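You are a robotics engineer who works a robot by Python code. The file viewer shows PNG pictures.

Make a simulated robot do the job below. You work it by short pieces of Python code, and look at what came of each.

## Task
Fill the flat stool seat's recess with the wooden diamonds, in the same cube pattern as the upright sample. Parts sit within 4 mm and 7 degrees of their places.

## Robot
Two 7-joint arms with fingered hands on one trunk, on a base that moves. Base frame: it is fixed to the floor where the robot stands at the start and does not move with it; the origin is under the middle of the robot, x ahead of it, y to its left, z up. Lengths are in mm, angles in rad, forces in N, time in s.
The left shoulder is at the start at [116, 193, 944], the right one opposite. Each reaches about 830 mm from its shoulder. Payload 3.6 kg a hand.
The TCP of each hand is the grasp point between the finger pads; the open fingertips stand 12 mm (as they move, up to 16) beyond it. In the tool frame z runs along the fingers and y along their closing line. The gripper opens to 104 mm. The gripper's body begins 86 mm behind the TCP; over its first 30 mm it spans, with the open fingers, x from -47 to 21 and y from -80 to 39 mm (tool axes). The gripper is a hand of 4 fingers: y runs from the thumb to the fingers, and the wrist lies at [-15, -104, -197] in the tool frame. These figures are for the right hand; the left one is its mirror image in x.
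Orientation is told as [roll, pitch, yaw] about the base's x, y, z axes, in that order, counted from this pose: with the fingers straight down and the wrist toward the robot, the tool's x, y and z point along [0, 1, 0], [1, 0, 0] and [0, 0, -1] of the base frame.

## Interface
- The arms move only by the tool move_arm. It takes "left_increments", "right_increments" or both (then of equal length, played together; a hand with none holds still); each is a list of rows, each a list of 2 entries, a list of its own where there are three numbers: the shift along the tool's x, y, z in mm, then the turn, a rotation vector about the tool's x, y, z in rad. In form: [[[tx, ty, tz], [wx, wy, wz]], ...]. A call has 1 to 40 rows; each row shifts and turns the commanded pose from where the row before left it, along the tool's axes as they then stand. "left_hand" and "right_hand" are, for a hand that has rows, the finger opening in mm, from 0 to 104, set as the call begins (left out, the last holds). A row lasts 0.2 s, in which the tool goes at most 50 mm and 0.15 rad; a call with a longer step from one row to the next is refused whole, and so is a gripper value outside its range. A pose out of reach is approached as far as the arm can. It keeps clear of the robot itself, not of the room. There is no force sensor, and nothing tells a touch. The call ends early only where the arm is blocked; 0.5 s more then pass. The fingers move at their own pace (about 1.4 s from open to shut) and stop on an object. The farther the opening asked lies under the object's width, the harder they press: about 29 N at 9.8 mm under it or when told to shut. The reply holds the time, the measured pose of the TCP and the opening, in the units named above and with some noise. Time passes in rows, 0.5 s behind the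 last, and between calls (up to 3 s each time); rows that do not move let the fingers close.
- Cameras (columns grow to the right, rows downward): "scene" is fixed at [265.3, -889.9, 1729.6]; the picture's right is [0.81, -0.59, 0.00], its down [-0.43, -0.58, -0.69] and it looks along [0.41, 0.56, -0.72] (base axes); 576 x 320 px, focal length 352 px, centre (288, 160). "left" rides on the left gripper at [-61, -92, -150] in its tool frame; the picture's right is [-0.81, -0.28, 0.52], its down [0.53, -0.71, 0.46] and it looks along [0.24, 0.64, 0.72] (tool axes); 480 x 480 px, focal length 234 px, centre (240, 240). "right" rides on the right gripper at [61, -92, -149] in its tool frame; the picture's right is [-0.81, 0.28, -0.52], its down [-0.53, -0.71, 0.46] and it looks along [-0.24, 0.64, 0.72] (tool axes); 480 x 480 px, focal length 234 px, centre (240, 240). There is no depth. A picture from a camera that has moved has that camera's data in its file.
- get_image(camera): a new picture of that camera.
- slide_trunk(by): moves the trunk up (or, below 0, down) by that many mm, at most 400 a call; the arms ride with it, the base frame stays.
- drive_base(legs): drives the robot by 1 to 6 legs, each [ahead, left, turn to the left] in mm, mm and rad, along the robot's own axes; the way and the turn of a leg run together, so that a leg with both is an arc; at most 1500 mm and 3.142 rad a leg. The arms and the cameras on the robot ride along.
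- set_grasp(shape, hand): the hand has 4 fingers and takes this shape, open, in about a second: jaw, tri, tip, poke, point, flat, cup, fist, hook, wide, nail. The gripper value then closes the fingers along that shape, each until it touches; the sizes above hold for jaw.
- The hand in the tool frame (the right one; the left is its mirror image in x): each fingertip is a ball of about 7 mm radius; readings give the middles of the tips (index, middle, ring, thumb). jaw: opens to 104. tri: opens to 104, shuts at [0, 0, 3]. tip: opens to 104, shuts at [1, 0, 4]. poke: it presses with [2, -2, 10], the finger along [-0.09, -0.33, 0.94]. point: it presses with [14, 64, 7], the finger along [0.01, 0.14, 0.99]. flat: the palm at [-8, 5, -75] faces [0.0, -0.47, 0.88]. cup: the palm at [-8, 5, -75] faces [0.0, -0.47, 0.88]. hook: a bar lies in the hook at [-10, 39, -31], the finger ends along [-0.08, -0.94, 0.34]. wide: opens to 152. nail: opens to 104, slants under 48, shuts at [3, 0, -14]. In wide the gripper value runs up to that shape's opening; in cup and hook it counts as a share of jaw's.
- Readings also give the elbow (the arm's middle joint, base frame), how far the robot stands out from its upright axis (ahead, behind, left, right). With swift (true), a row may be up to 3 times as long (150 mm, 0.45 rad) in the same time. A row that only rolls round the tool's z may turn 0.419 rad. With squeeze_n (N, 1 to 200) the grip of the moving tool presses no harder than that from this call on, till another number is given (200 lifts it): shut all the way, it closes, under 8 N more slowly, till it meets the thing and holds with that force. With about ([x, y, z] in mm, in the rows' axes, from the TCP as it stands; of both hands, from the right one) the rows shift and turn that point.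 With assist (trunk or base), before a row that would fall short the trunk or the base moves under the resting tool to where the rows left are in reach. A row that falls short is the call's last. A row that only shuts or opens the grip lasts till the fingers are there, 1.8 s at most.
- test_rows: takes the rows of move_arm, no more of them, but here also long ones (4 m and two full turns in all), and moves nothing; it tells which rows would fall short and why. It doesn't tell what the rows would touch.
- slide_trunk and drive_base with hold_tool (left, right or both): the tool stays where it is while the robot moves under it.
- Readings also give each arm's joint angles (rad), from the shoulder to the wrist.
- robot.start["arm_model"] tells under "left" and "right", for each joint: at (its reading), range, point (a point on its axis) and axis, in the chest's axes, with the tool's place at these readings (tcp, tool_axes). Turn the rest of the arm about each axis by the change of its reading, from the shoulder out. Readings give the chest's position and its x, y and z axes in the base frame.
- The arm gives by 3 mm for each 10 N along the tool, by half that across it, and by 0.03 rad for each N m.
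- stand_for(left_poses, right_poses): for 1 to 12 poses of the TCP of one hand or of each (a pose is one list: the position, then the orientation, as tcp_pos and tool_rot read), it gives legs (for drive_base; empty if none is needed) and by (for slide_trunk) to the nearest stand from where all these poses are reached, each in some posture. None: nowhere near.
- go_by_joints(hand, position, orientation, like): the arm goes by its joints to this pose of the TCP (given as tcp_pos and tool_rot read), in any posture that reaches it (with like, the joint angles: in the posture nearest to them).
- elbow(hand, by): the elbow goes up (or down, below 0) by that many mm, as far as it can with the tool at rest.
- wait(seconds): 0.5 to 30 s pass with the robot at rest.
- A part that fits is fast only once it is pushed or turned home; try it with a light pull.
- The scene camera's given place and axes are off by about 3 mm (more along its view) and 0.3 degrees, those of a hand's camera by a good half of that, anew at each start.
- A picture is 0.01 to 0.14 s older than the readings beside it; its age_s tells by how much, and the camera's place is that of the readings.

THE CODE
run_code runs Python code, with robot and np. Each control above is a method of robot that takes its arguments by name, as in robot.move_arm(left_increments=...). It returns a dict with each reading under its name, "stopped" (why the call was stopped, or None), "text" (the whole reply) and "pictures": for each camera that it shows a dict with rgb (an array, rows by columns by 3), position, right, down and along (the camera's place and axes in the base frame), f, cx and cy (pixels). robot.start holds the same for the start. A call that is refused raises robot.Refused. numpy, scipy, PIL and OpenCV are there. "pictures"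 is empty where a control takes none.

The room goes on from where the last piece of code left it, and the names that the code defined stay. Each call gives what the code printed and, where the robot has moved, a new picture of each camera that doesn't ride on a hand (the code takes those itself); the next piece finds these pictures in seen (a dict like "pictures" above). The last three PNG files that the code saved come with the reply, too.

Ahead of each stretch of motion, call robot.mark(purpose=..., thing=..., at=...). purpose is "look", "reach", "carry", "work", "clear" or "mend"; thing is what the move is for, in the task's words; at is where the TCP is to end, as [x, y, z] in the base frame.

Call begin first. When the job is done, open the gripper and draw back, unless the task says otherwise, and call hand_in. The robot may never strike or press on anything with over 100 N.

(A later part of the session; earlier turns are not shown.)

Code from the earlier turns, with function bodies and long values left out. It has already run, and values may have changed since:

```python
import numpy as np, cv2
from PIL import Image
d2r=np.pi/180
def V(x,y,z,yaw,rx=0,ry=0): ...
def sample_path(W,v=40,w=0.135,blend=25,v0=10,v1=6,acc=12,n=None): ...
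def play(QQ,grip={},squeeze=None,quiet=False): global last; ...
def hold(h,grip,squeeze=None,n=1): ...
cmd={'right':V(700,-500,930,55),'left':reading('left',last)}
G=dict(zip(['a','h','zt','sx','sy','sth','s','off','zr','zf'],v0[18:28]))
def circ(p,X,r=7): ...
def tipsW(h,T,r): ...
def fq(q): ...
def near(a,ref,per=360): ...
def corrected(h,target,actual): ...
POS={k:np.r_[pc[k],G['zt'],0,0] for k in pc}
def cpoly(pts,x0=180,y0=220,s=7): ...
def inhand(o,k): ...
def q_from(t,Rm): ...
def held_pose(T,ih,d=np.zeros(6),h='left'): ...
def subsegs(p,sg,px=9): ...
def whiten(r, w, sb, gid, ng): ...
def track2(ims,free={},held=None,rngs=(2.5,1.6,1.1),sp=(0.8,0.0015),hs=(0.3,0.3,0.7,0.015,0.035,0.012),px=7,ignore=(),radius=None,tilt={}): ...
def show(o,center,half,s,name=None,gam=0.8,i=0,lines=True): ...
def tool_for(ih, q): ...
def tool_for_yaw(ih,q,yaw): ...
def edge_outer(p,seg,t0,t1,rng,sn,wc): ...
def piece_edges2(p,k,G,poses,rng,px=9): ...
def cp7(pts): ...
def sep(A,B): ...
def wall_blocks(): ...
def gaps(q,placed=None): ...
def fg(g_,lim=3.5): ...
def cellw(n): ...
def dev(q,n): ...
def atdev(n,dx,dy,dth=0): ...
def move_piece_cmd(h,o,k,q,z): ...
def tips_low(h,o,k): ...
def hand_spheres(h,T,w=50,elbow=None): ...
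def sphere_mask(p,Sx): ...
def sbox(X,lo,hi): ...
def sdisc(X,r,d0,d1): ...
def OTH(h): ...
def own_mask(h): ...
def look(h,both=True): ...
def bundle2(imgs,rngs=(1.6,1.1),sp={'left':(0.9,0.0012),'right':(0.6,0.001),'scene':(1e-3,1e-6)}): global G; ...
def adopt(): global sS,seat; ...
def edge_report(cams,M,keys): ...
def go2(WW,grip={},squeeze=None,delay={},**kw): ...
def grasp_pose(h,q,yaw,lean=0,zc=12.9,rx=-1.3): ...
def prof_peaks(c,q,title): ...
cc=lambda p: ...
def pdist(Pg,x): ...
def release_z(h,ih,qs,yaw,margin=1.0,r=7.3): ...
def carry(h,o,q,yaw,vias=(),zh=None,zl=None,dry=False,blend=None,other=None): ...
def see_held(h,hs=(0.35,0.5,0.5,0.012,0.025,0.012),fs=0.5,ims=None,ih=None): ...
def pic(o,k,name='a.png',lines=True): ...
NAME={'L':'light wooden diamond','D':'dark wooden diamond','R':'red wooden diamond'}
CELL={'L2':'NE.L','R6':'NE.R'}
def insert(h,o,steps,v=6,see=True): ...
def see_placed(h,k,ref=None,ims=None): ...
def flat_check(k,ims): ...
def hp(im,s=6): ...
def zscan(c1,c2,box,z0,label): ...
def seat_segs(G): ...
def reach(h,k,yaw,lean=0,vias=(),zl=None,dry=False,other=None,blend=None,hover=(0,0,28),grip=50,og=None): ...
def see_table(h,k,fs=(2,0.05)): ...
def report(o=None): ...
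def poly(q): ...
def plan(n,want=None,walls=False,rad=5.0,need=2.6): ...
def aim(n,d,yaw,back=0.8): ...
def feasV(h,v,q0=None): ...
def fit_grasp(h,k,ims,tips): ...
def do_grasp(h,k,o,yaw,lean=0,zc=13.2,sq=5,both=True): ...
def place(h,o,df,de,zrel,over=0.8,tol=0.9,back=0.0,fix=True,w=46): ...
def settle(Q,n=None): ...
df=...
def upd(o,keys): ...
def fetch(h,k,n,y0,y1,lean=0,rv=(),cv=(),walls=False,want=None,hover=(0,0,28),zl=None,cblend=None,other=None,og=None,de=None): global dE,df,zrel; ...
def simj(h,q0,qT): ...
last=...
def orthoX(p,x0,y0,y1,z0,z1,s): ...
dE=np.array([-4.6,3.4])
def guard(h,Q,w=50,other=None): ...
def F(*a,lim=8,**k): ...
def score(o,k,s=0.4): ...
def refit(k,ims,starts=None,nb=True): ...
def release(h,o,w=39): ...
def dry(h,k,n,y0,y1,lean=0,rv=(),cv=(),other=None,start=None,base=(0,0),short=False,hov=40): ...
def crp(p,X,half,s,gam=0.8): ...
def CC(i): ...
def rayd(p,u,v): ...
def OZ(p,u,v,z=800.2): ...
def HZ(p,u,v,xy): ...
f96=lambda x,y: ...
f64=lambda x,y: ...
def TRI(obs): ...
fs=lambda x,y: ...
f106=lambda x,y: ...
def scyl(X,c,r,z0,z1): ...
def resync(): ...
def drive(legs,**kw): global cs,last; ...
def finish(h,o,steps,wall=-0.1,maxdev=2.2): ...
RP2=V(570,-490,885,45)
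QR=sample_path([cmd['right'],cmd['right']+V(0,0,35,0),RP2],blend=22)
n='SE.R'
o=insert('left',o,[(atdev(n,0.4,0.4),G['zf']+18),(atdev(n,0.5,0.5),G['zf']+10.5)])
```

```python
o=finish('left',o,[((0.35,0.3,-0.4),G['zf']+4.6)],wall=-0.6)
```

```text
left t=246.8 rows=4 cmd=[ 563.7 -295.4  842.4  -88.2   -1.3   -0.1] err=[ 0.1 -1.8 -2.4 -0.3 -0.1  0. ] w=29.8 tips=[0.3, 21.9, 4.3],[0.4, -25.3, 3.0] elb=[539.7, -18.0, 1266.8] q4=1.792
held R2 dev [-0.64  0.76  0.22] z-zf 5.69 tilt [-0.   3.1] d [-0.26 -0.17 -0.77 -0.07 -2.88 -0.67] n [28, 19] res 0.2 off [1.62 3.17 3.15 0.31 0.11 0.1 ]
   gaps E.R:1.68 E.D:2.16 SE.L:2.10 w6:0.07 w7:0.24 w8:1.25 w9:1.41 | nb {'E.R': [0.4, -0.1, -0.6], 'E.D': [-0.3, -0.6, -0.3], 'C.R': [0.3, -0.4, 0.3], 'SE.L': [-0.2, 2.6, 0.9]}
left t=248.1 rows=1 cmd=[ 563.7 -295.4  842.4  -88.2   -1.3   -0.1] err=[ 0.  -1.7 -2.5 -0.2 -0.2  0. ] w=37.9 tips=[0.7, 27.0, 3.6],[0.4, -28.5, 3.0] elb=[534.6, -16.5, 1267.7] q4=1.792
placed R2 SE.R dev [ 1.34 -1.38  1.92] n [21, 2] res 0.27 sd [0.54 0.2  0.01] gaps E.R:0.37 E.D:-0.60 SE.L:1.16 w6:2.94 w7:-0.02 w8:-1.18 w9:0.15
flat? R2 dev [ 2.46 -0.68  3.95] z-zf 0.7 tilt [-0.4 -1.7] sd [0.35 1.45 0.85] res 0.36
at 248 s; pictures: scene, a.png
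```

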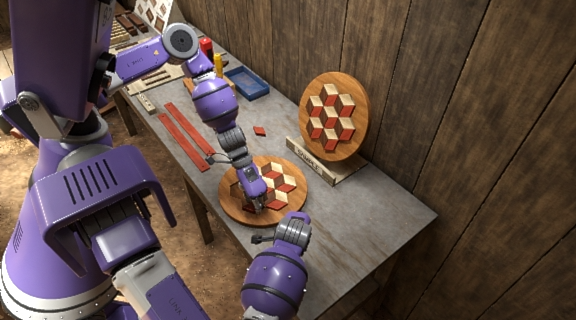

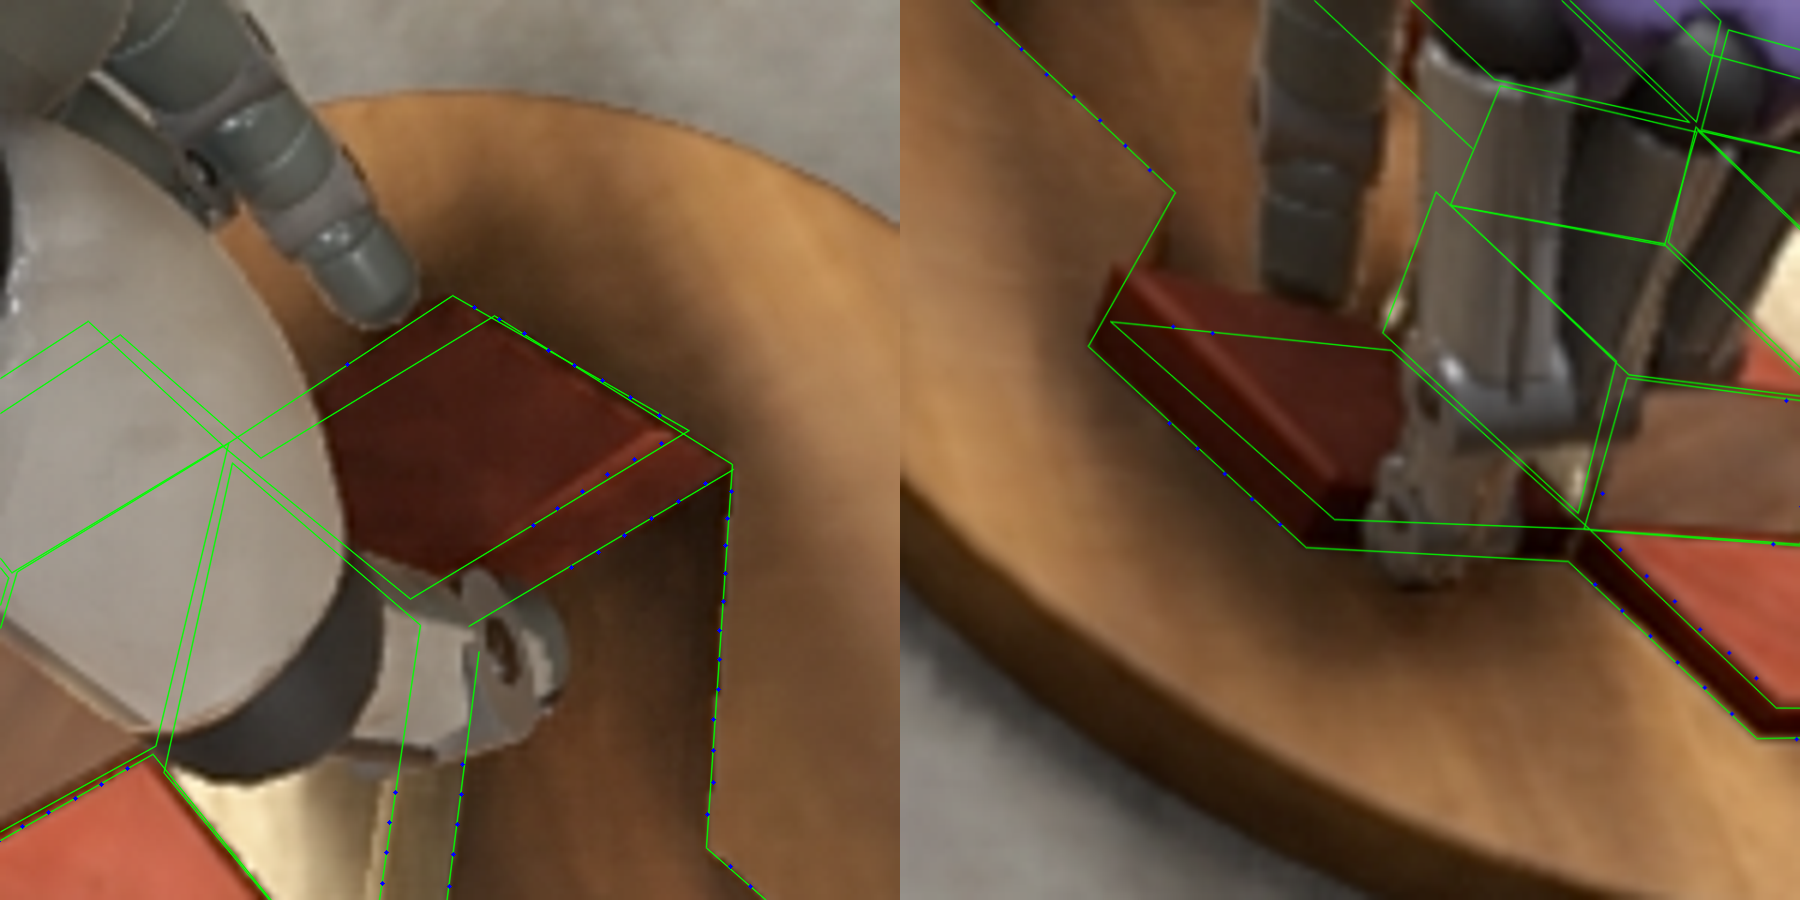

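```python
def tiltfit(k,ims,starts):
    q0=POS[k].copy();res=[]
    for s in starts:
        POS[k]=np.r_[atdev(CELL[k],*s[:3]),G['zf']+s[3],s[4]*d2r,s[5]*d2r]
        o=track2(ims,tilt={k:(2,2,0.04,3,0.08,0.08)},px=5,rngs=(3,2,1.2));q=o['ps'][k];o['ims']=ims;res.append((score(o,k),o))
        print(s,'->',dev(q,CELL[k]).round(1),round(q[3]-G['zf'],1),np.degrees(q[4:]).round(1),o['n'][k],round(o['res'][k],2),round(res[-1][0],1))
    POS[k]=q0;return max(res,key=lambda x:x[0])[1]
ims=look('left')
o=tiltfit('R2',ims,[(-0.5,0.7,0,3.5,0,6),(-0.5,0.7,0,4.5,0,8),(0,0,0,3.5,3,5),(0,0,0,4,-3,7),(0.5,0,0,5,0,9)])
c=o['ps']['R2'][[0,1,3]]+[0,0,8]
Image.fromarray(np.hstack([show(o,c,50,9,gam=0.6),show(o,c,50,9,gam=0.6,i=1)])).save('a.png')
Image.fromarray(np.hstack([show(o,c,50,9,gam=0.5,lines=False),show(o,c,50,9,gam=0.5,i=1,lines=False)])).save('b.png')
print(o['tool'],[X.round(1) for X in tipsW('left',o['T'],last)])
```

```text
(-0.5, 0.7, 0, 3.5, 0, 6) -> [-1.   1.   0.4] 4.1 [0.  6.5] [21, 10] 0.23 18.6
(-0.5, 0.7, 0, 4.5, 0, 8) -> [-1.3  0.5 -0.5] 3.7 [-1.8  8.2] [22, 10] 0.33 15.6
(0, 0, 0, 3.5, 3, 5) -> [-1.2  0.7 -0. ] 3.9 [-0.8  7.2] [22, 11] 0.24 18.4
(0, 0, 0, 4, -3, 7) -> [-1.2  0.6 -0.2] 3.9 [-1.2  7.6] [21, 10] 0.27 16.7
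(0.5, 0, 0, 5, 0, 9) -> [-0.6  1.1  0.5] 4.1 [0.3 6.2] [22, 11] 0.21 19.7
[ 561.9127667  -298.41851     838.97722233  -88.43131075   -1.40779951   -0.16494352] [array([ 563.3, -325.5,  836. ]), array([ 561.5, -270. ,  835.3])]
at 248 s; pictures: a.png, b.png
```

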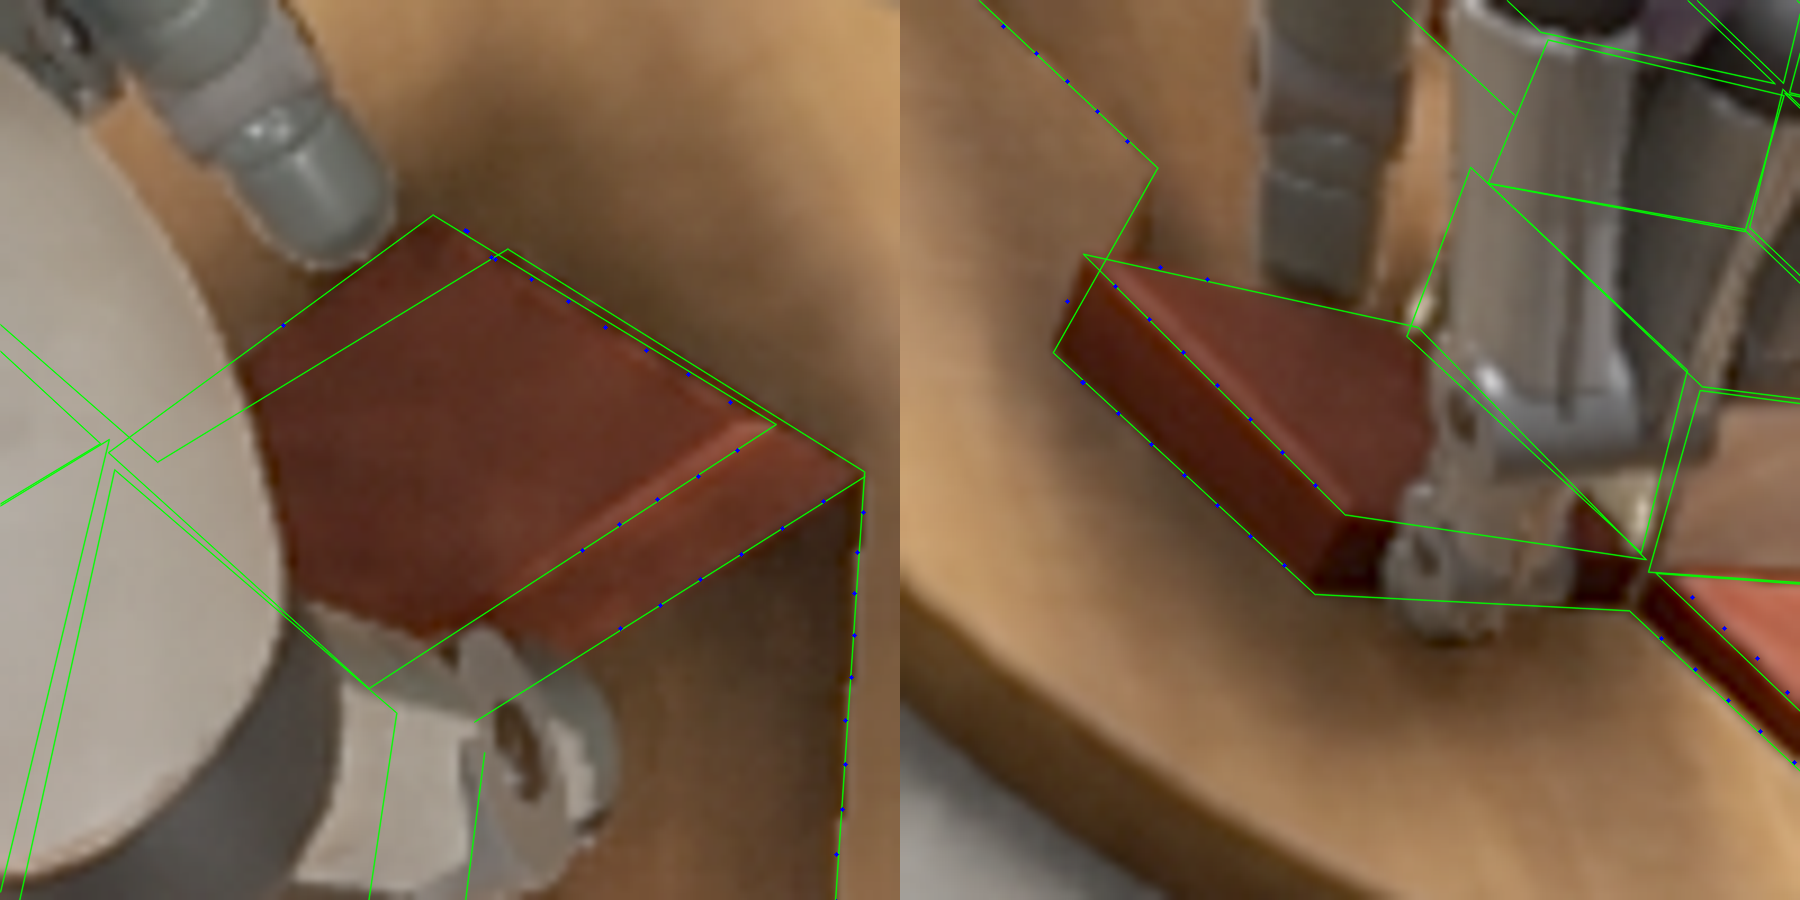

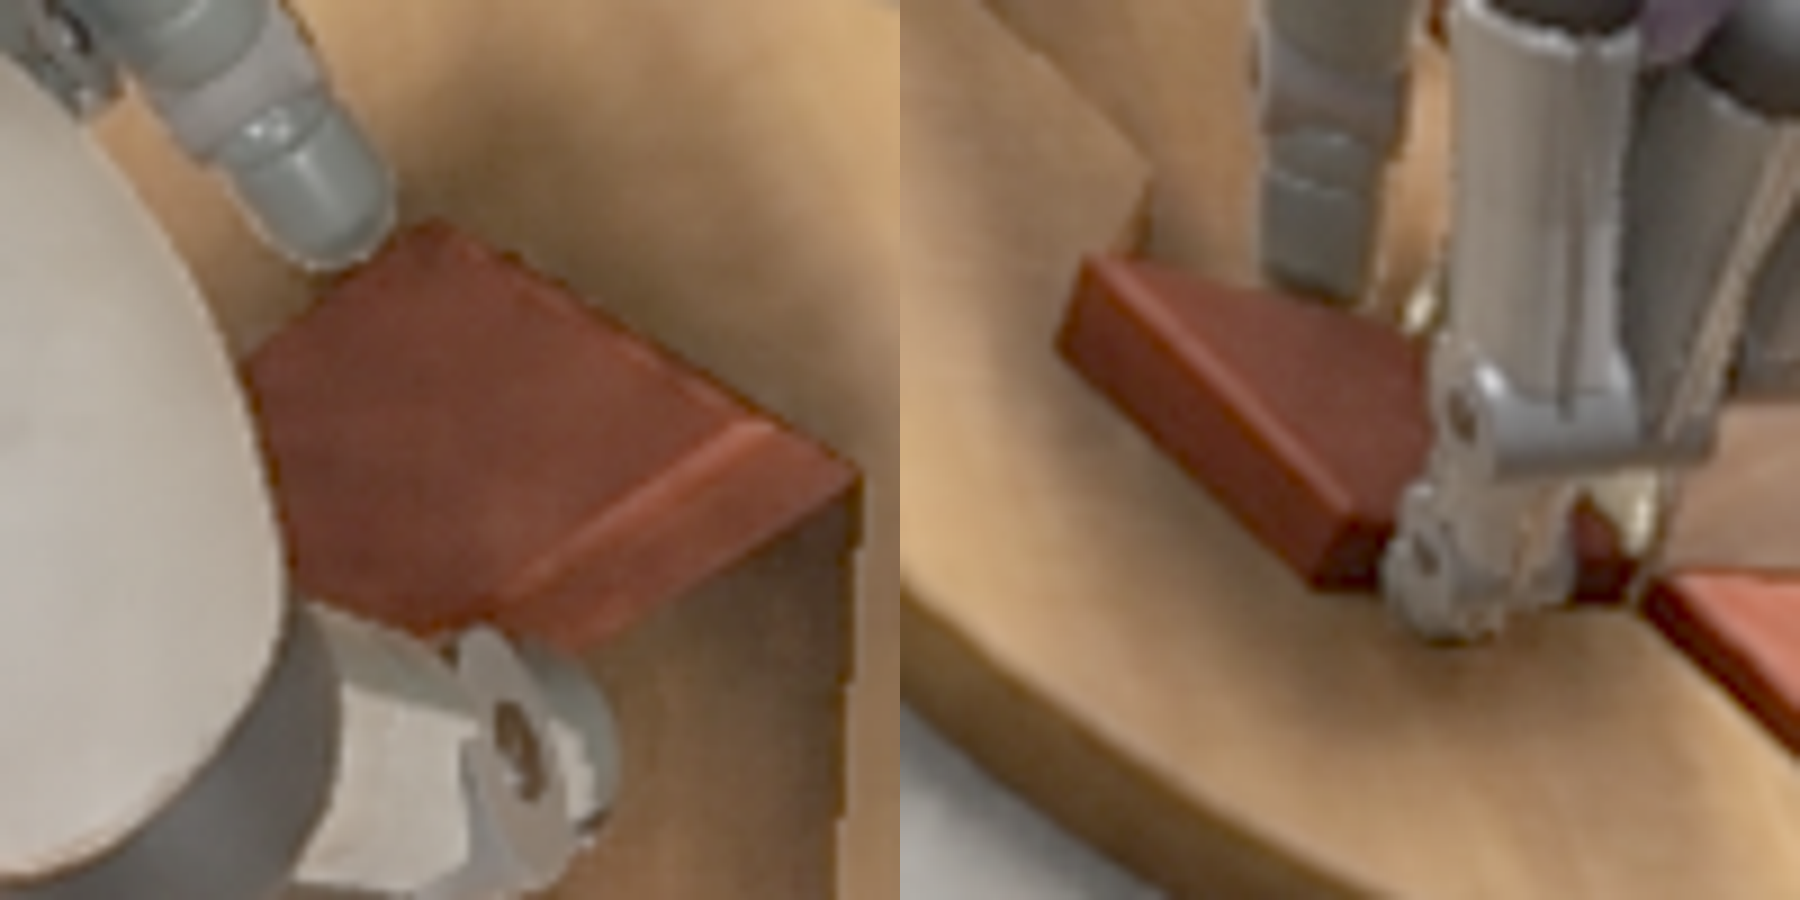

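```python
POS['R2']=o['ps']['R2'].copy()
robot.mark(purpose='mend',thing=NAME['R'],at=[float(x) for x in cmd['left'][:3]+[1.9,-0.5,0]])
hold('left',0,squeeze=5)
play({'left':settle(sample_path([cmd['left'],cmd['left']+V(1.9,-0.5,-0.3,0)],v=2,v0=1,v1=1,acc=2))})
ims=look('left');o=tiltfit('R2',ims,[(0.5,0.3,0,4,0,6),(0.5,0.3,0,3,0,4),(-0.5,0.7,0,4,0,7)])
c=o['ps']['R2'][[0,1,3]]+[0,0,8];print(o['tool'])
Image.fromarray(np.hstack([show(o,c,50,9,gam=0.6),show(o,c,50,9,gam=0.6,i=1)])).save('a.png')
```

```text
left t=249.2 rows=1 cmd=[ 563.7 -295.4  842.4  -88.2   -1.3   -0.1] err=[ 0.1 -1.7 -2.4 -0.2 -0.2  0. ] w=30.0 tips=[0.9, 20.7, 3.7],[0.1, -20.7, 2.5] elb=[534.6, -16.5, 1267.7] q4=1.792
left t=250.2 rows=4 cmd=[ 565.6 -295.9  842.1  -88.2   -1.3   -0.1] err=[-1.5 -1.6 -2.  -0.2 -0.2 -0.1] w=30.1 tips=[0.9, 20.7, 3.7],[0.1, -20.7, 2.5] elb=[537.2, -22.5, 1268.9] q4=1.789
(0.5, 0.3, 0, 4, 0, 6) -> [-0.1  1.3 -0.6] 4.4 [-0.9  0.8] [17, 2] 0.13 12.5
(0.5, 0.3, 0, 3, 0, 4) -> [-0.   0.9 -0.5] 2.5 [0.7 1.5] [20, 1] 0.3 9.6
(-0.5, 0.7, 0, 4, 0, 7) -> [-0.6 -0.7 -0.7] -0.2 [-0.3  0.8] [23, 8] 0.21 18.6
[ 562.37713945 -298.72545544  839.23400853  -88.42919328   -1.40465161   -0.22946913]
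at 250 s; pictures: scene, a.png
```

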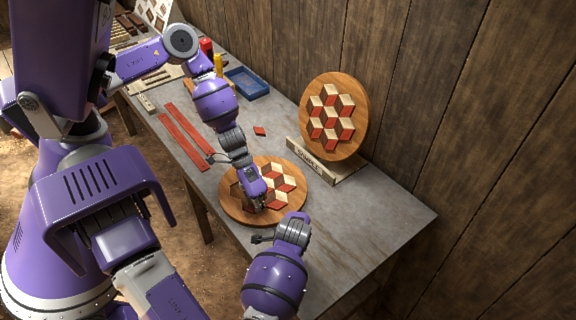

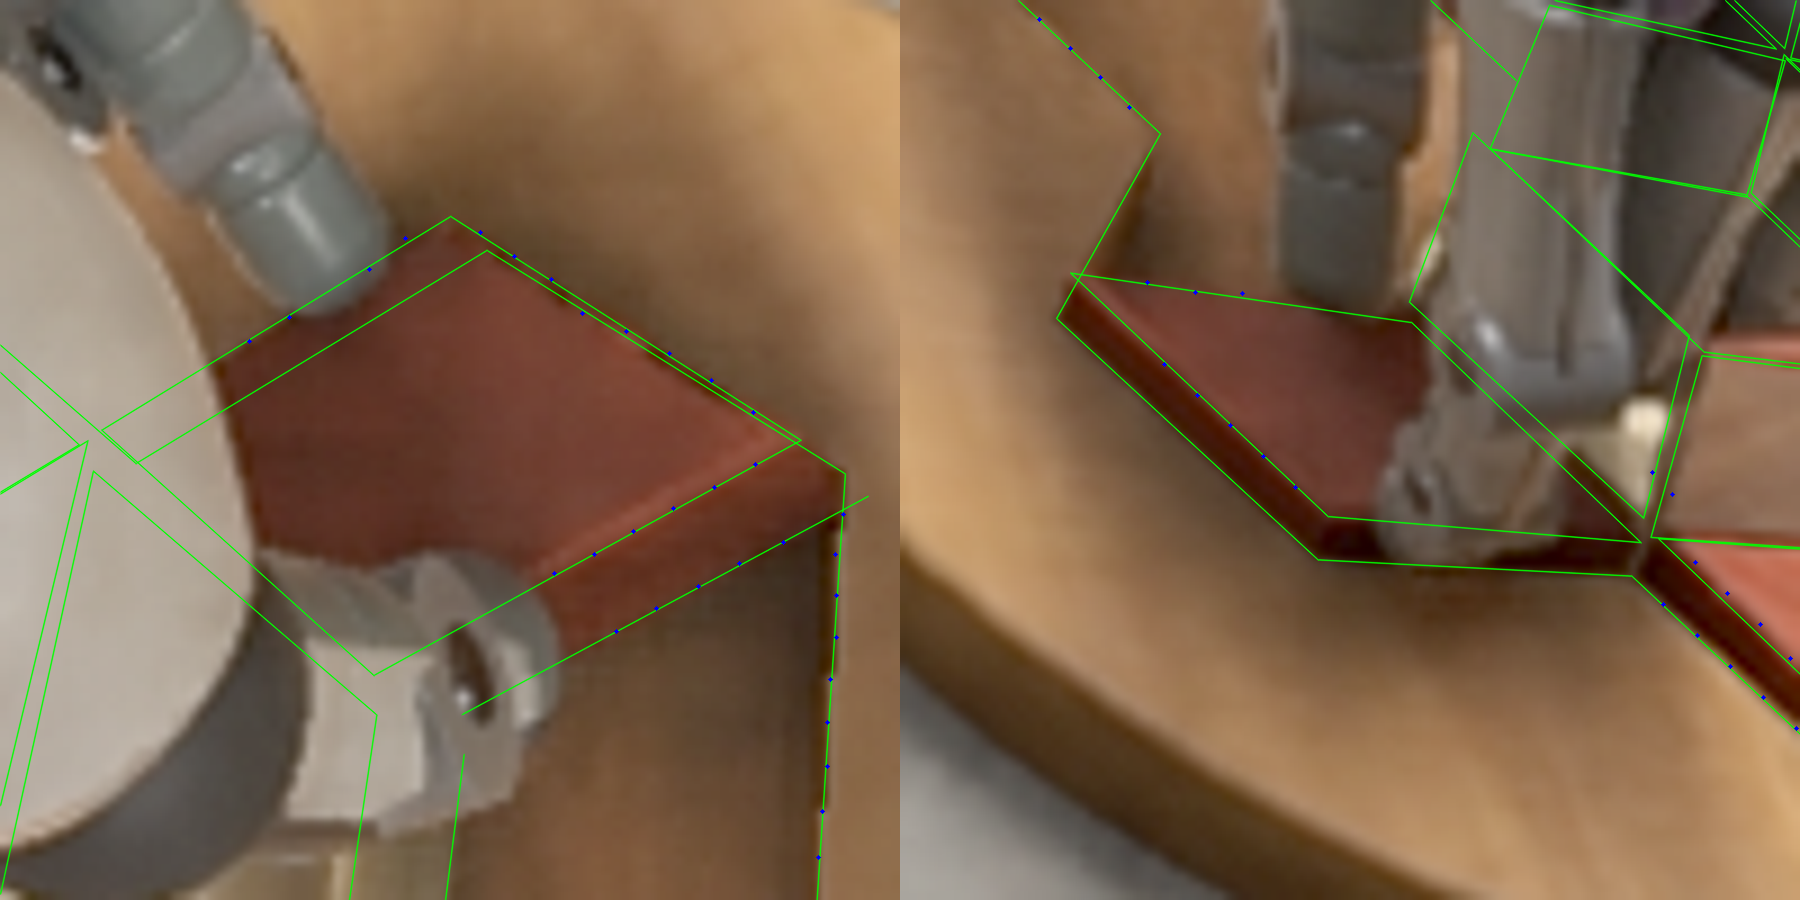

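```python
robot.mark(purpose='clear',thing=NAME['R'],at=[float(x) for x in cmd['left'][:3]+[0,0,30]]);hold('left',40)
POS['R2']=np.r_[atdev('SE.R',-0.2,-0.3,0),G['zf'],0,0];o=refit('R2',look('left'),starts=[(0,0),(0.7,0.5)]);_=flat_check('R2',o['ims']);pic(o,'R2')
LP2=V(660,-10,900,-70)
dry('right','D5','SE.D',41,-28,other=LP2);dry('right','D5','SE.D',-21,92,other=LP2)
for d in [(0,0),(0.3,-0.3),(-1.3,2.6),(0,3),(1,2.5),(-1.5,3.5)]: print(d,fg(gaps(atdev('SE.D',*d))))
```

```text
left t=251.7 rows=1 cmd=[ 565.6 -295.9  842.1  -88.2   -1.3   -0.1] err=[-0.3 -1.4 -3.8 -0.2 -0.2  0. ] w=39.2 tips=[0.5, 26.7, 3.7],[-0.3, -26.2, 3.2] elb=[539.9, -22.1, 1267.8] q4=1.782
placed R2 SE.R dev [-0.37 -0.43 -0.1 ] n [22, 11] res 0.18 sd [0.47 0.19 0.  ] gaps E.R:2.20 E.D:1.42 SE.L:2.42 w6:0.90 w7:-0.02 w8:0.05 w9:1.18
flat? R2 dev [-0.31 -0.75 -0.69] z-zf -0.11 tilt [-1.3  0.6] sd [0.36 0.97 0.98] res 0.34
right D5 SE.D 41 -28 0 rows 7 {} | ['every row is in reach']
right D5 SE.D -21 92 0 rows 10 {} | ['every row is in reach']
(0, 0) C.R:1.87 C.D:1.78 SE.L:-1.01 SE.R:1.32 w5:0.53 w6:0.53 w7:1.00
(0.3, -0.3) C.R:1.46 C.D:1.37 SE.L:-1.42 SE.R:1.02 w5:0.94 w6:0.94 w7:1.11
(-1.3, 2.6) SE.L:1.39 w5:-1.89 w6:-1.89 w7:3.07
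(0, 3) C.R:3.37 C.D:3.28 SE.L:0.46 w5:-0.97 w6:-0.97 w7:3.47
(1, 2.5) C.R:2.26 C.D:2.17 SE.L:-0.65 w5:0.15 w6:0.15 w7:3.12
(-1.5, 3.5) SE.L:2.01 w5:-2.52 w6:-2.52
at 252 s; pictures: scene, a.png
```

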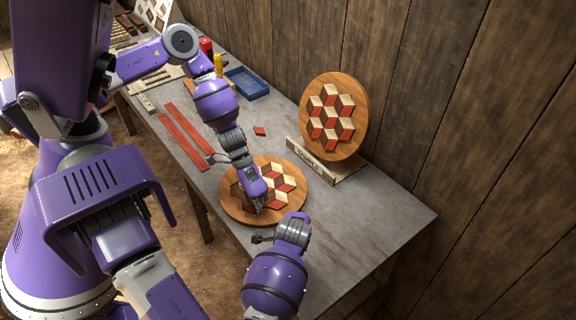

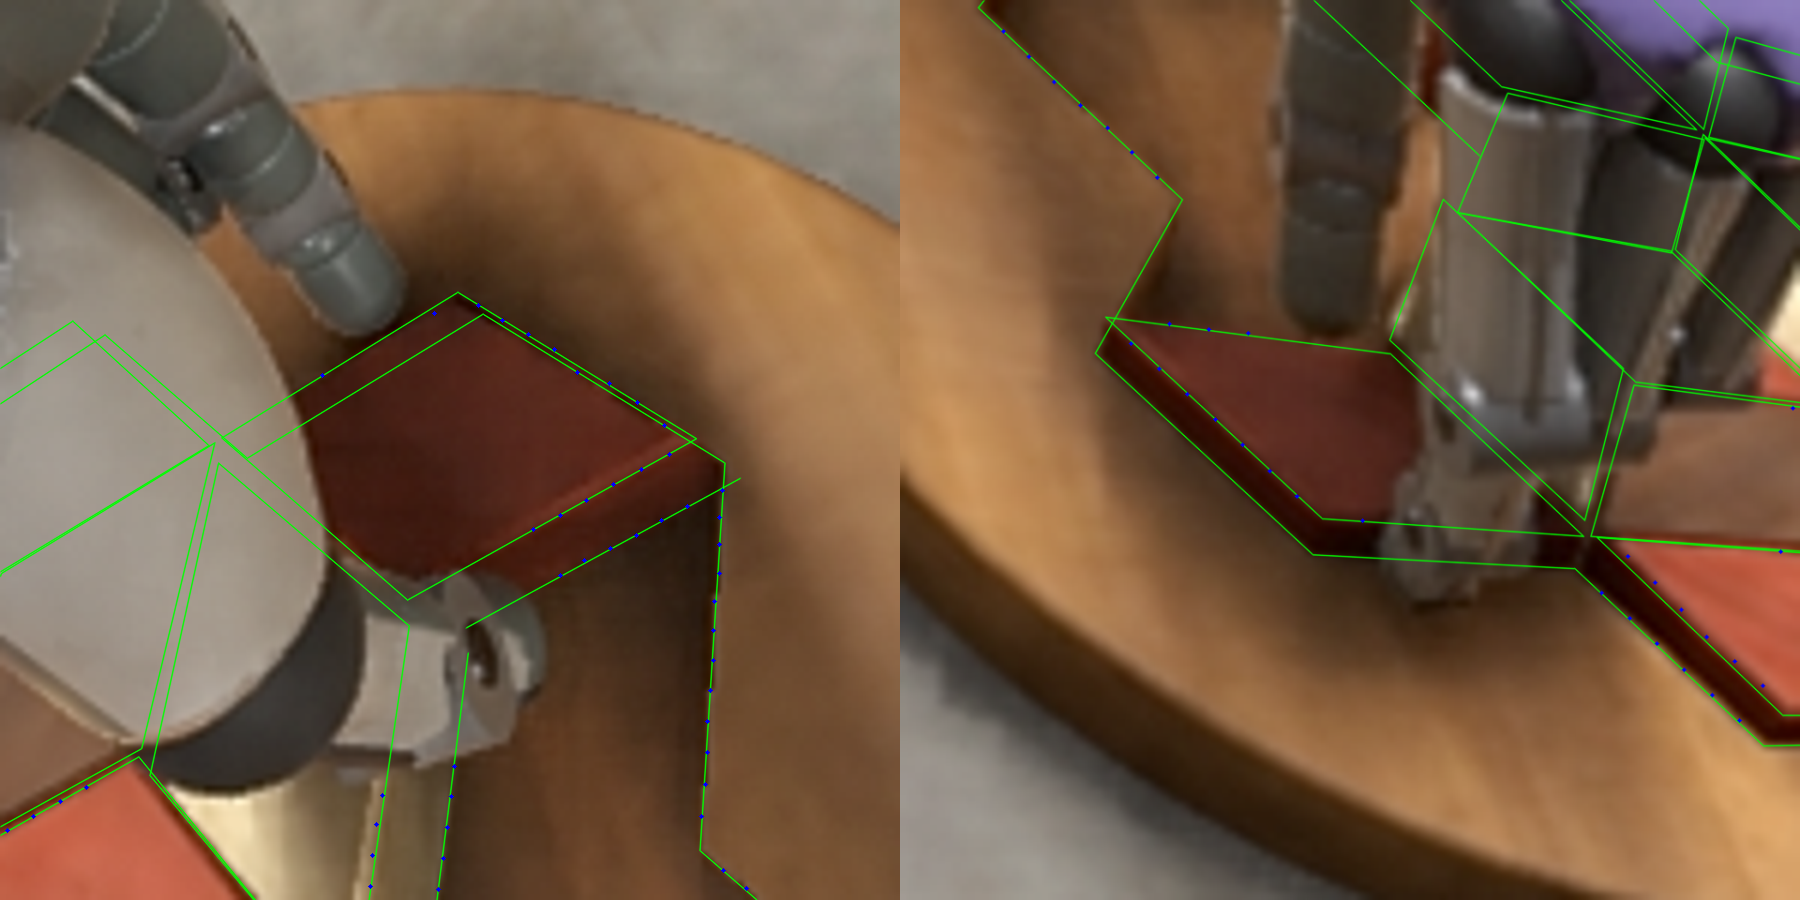

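```python
QL=sample_path([cmd['left'],cmd['left']+V(0,0,40,0),LP2],blend=22)
o=F('right','D5','SE.D',41,-28,other=QL,og=50,want=(0.6,-0.4),de=(-2.0,3.3))
```

```text
clear {}
right t=254.8 rows=11 cmd=[ 529.6 -527.8  847.    39.3   -1.1    0.2] err=[-1.1  0.3 -0.4  0.1 -0.  -0.3] w=48.0 tips=[0.5, 32.1, 4.5],[0.0, -32.9, 2.7] elb=[221.0, -742.5, 1140.7] q4=2.133
left t=254.8 rows=11 cmd=[660. -10. 900. -70.   0.   0.] err=[-1.  -1.8 -3.3  0.2 -0.1  0.1] w=48.7 tips=[-0.2, 32.4, 3.6],[0.1, -32.6, 2.9] elb=[411.6, 195.4, 1247.9] q4=1.62
hover D5 (526.74,-527.40) th=99.61 z=801.51 n [24, 11] res 0.23 off [ 0.06 -1.99  0.8   0.01  0.15  0.05]
SE.D final [ 0.6 -0.4] C.R:1.15 C.D:1.06 SE.L:-1.76 SE.R:0.83 w5:1.25 w6:1.25 w7:1.32 | entry [-3.3   1.85] SE.L:2.74 SE.R:3.08 w5:-1.38 w6:-3.25 w7:2.32
right t=255.8 rows=3 cmd=[ 528.8 -528.4  819.5   39.6   -1.2    0.1] err=[-0.2  0.1  0.7 -0.2  0.  -0.2] w=48.0 tips=[0.5, 32.1, 4.5],[0.0, -32.9, 2.7] elb=[215.6, -733.9, 1115.8] q4=2.066
right t=257.3 rows=1 cmd=[ 528.8 -528.4  819.5   39.6   -1.2    0.1] err=[-0.3 -0.   0.6 -0.2  0.  -0.2] w=33.6 tips=[0.2, 23.9, 3.8],[0.5, -22.4, 2.3] elb=[215.6, -733.9, 1115.8] q4=2.066
grasp D5 off [ 0.6  -0.66  0.44  0.29  0.07 -0.02] (527.02,-527.12) th=99.33 z=801.51 moved [0.28 0.28] -0.27 inhand [ 1.2  -0.92 17.5 ] tips [14.2, 14.7] [27, 7] 0.17
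GRIP HIGH
at 257 s; pictures: scene, c.png, b.png
```

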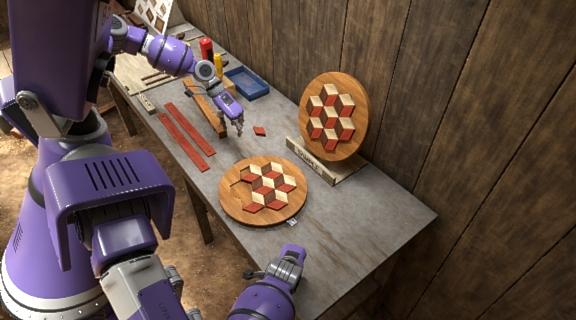

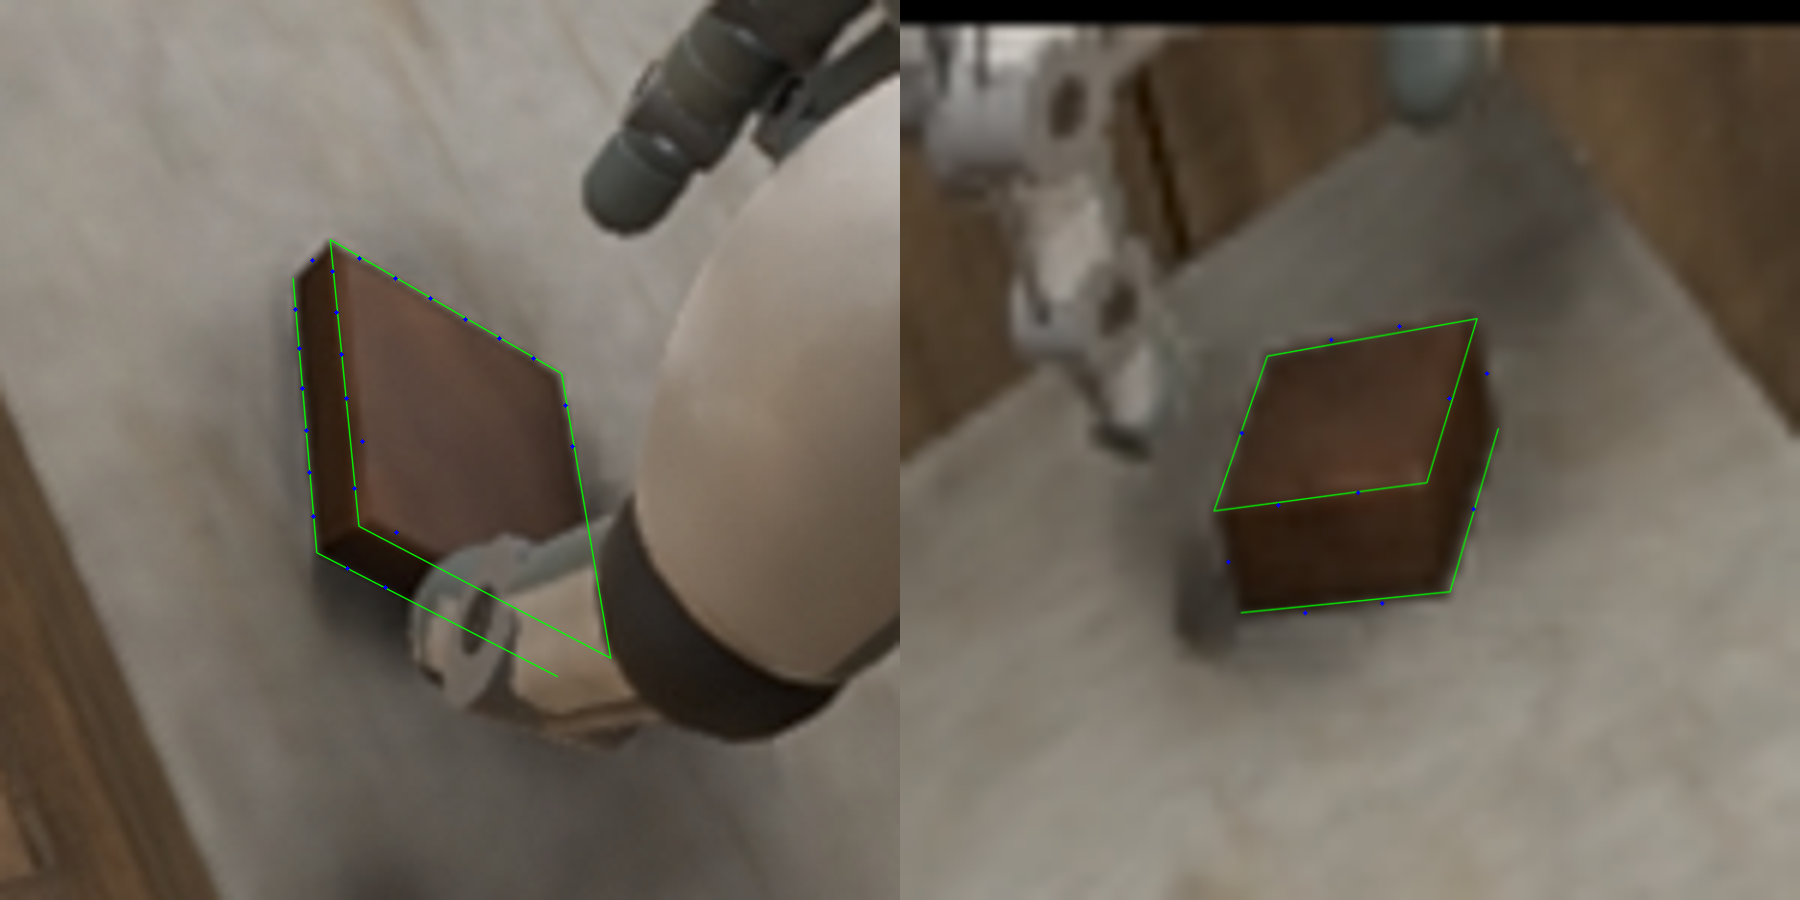

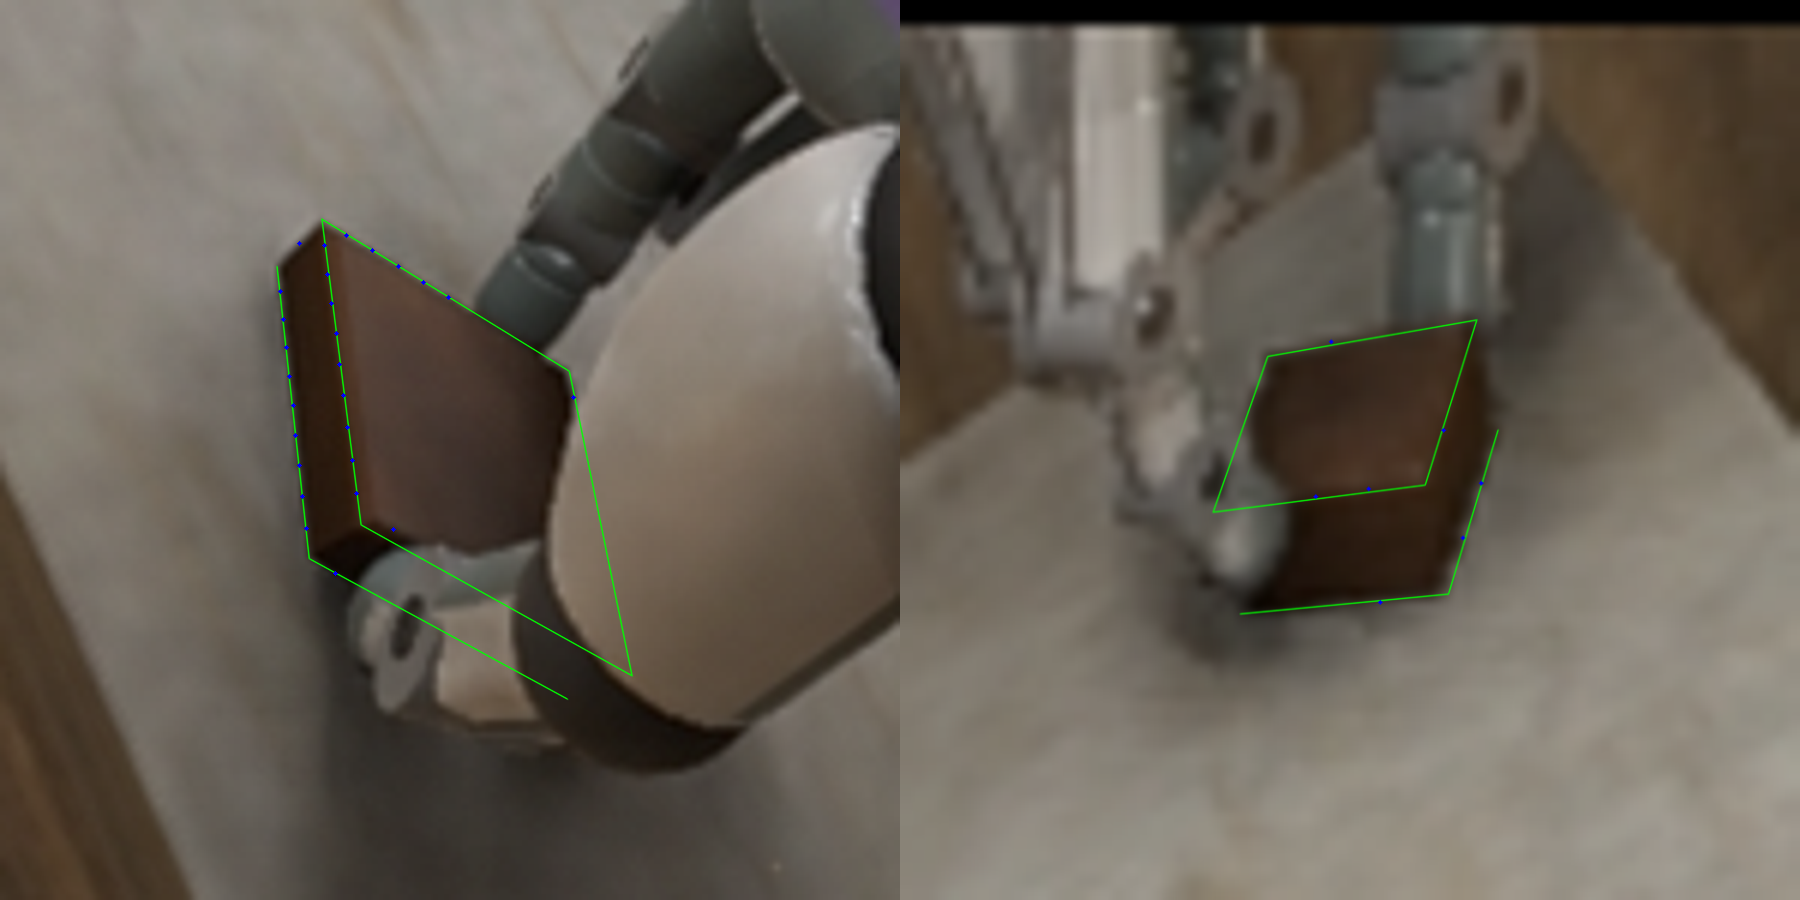

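```python
n='SE.D';o=carry('right',o,atdev(n,*dE),-28)
zrel=release_z('right',inhand(o,'D5'),[atdev(n,*dE),atdev(n,*df)],-28);print('zrel',zrel-G['zf']);pic(o,'D5')
```

```text
clear {}
right t=260.3 rows=14 cmd=[ 559.  -259.7  857.1  -28.    -1.2    0.1] err=[-1.4  0.2 -0.1  0.  -0.1  0.1] w=33.5 tips=[0.2, 23.9, 3.8],[0.5, -22.4, 2.3] elb=[276.9, -412.4, 929.3] q4=2.028
held D5 dev [-2.8   1.92  1.1 ] z-zf 21.12 tilt [-1.3  0.2] d [-0.08 -0.5  -0.1  -0.34 -1.08 -0.65] n [35, 24] res 0.23 off [ 0.83  0.62  0.95 -0.18  0.17  0.1 ]
   gaps SE.L:2.77 SE.R:2.61 w5:-1.31 w6:-3.05 w7:1.84 | nb {'E.D': [-0.3, -0.6, -0.3], 'C.R': [0.3, -0.4, 0.3], 'C.D': [0.1, -2.3, -0.2], 'SE.L': [-0.2, 2.8, 1.0], 'SE.R': [-0.5, -0.3, -0.1]}
zrel 10.883903849123726
at 260 s; pictures: scene, a.png
```

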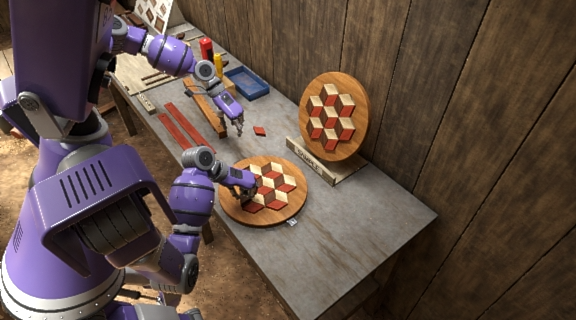

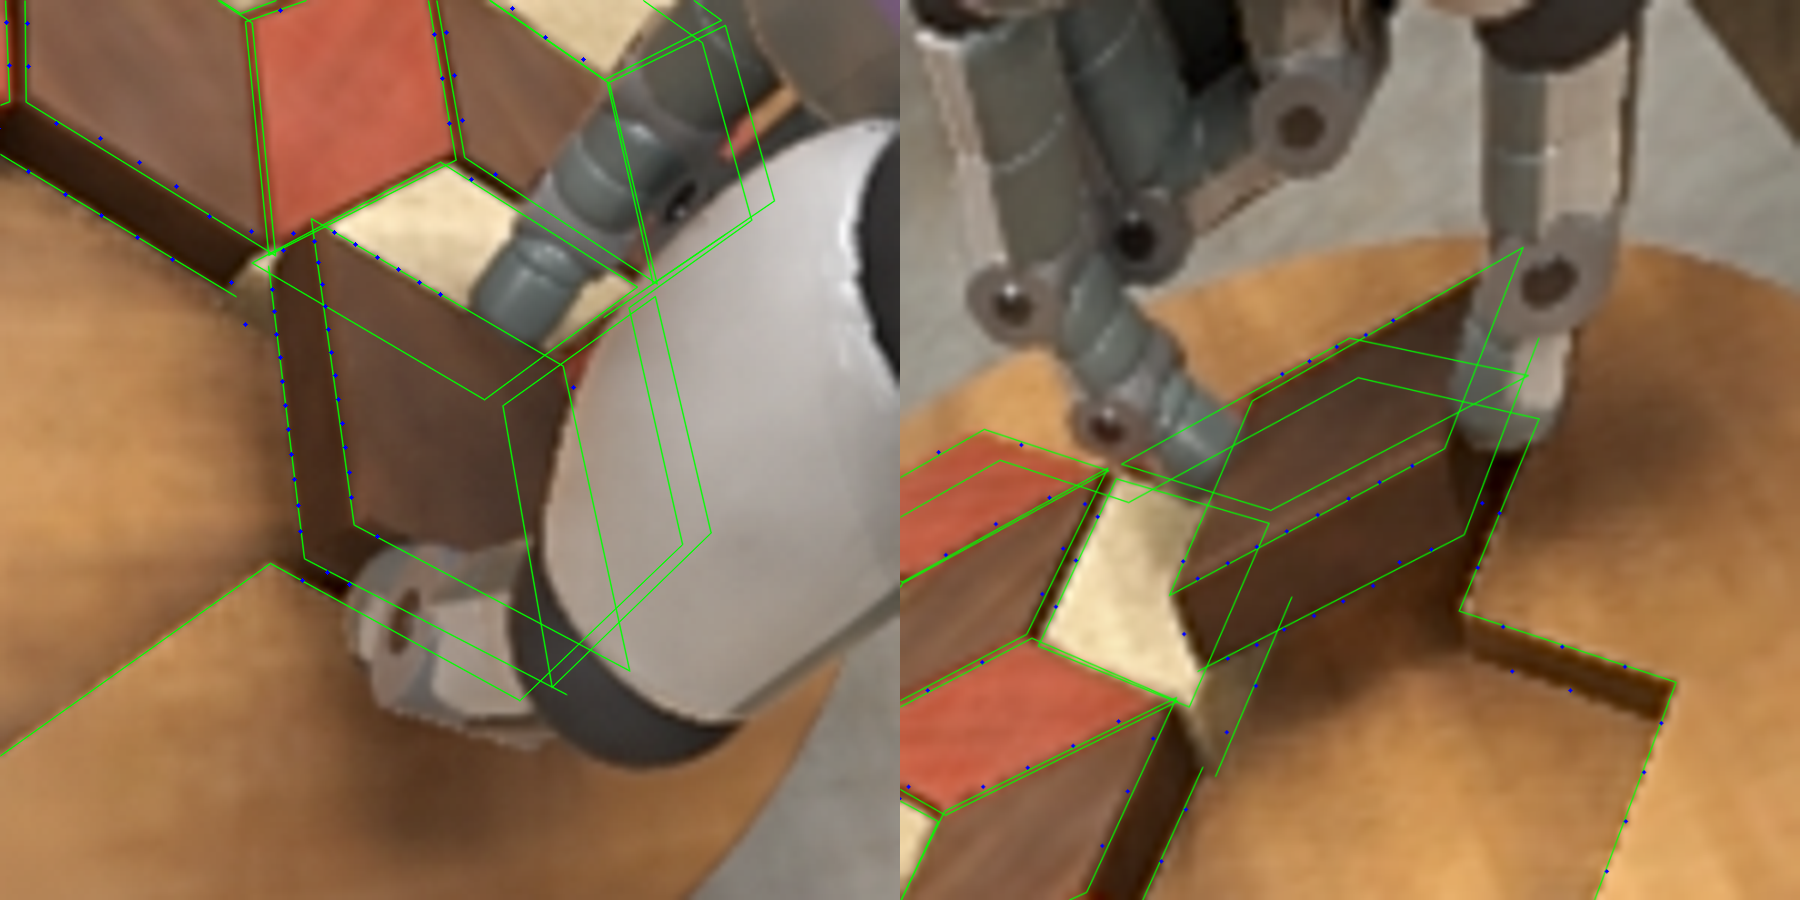

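```python
o=finish('right',o,[((-2.8,2.2),zrel+0.7),((1.5,-0.6),zrel+0.2)],wall=0.9)
```

```text
right t=261.8 rows=7 cmd=[ 563.3 -262.1  847.   -29.1   -1.2    0.1] err=[-1.7  0.2 -0.8  0.   0.1  0. ] w=35.0 tips=[0.2, 23.9, 3.8],[0.0, -23.4, 2.4] elb=[278.0, -417.2, 927.5] q4=1.995
held D5 dev [ 1.92 -0.69 -0.23] z-zf 11.26 tilt [-0.3  0.5] d [ 0.03 -0.21 -0.07  0.24 -0.35 -0.57] n [31, 21] res 0.19 off [ 0.65  0.89  0.74 -0.02  0.04  0.07]
   gaps C.R:-0.01 C.D:0.38 SE.L:-3.25 SE.R:0.31 w5:2.58 w6:2.42 w7:2.32 | nb {'E.D': [-0.3, -0.6, -0.3], 'C.R': [0.3, -0.4, 0.3], 'C.D': [0.3, -2.6, 0.0], 'SE.L': [-0.2, 2.8, 1.0], 'SE.R': [-0.5, -0.1, -0.1]}
right t=262.9 rows=1 cmd=[ 563.3 -262.1  847.   -29.1   -1.2    0.1] err=[-1.8  0.1 -0.8  0.   0.1  0. ] w=38.0 tips=[0.0, 25.2, 3.7],[-0.5, -25.8, 3.9] elb=[278.0, -417.2, 927.5] q4=1.995
placed D5 SE.D dev [ 2.02 -0.51  0.05] n [20, 15] res 0.24 sd [0.54 0.21 0.  ] gaps C.R:-0.11 C.D:0.54 SE.L:-3.10 SE.R:0.45 w5:2.53 w6:2.53 w7:2.49
flat? D5 dev [ 1.67 -0.57  0.02] z-zf 0.8 tilt [-1.8 -0. ] sd [0.56 1.02 0.81] res 0.32
at 263 s; pictures: scene, a.png
```

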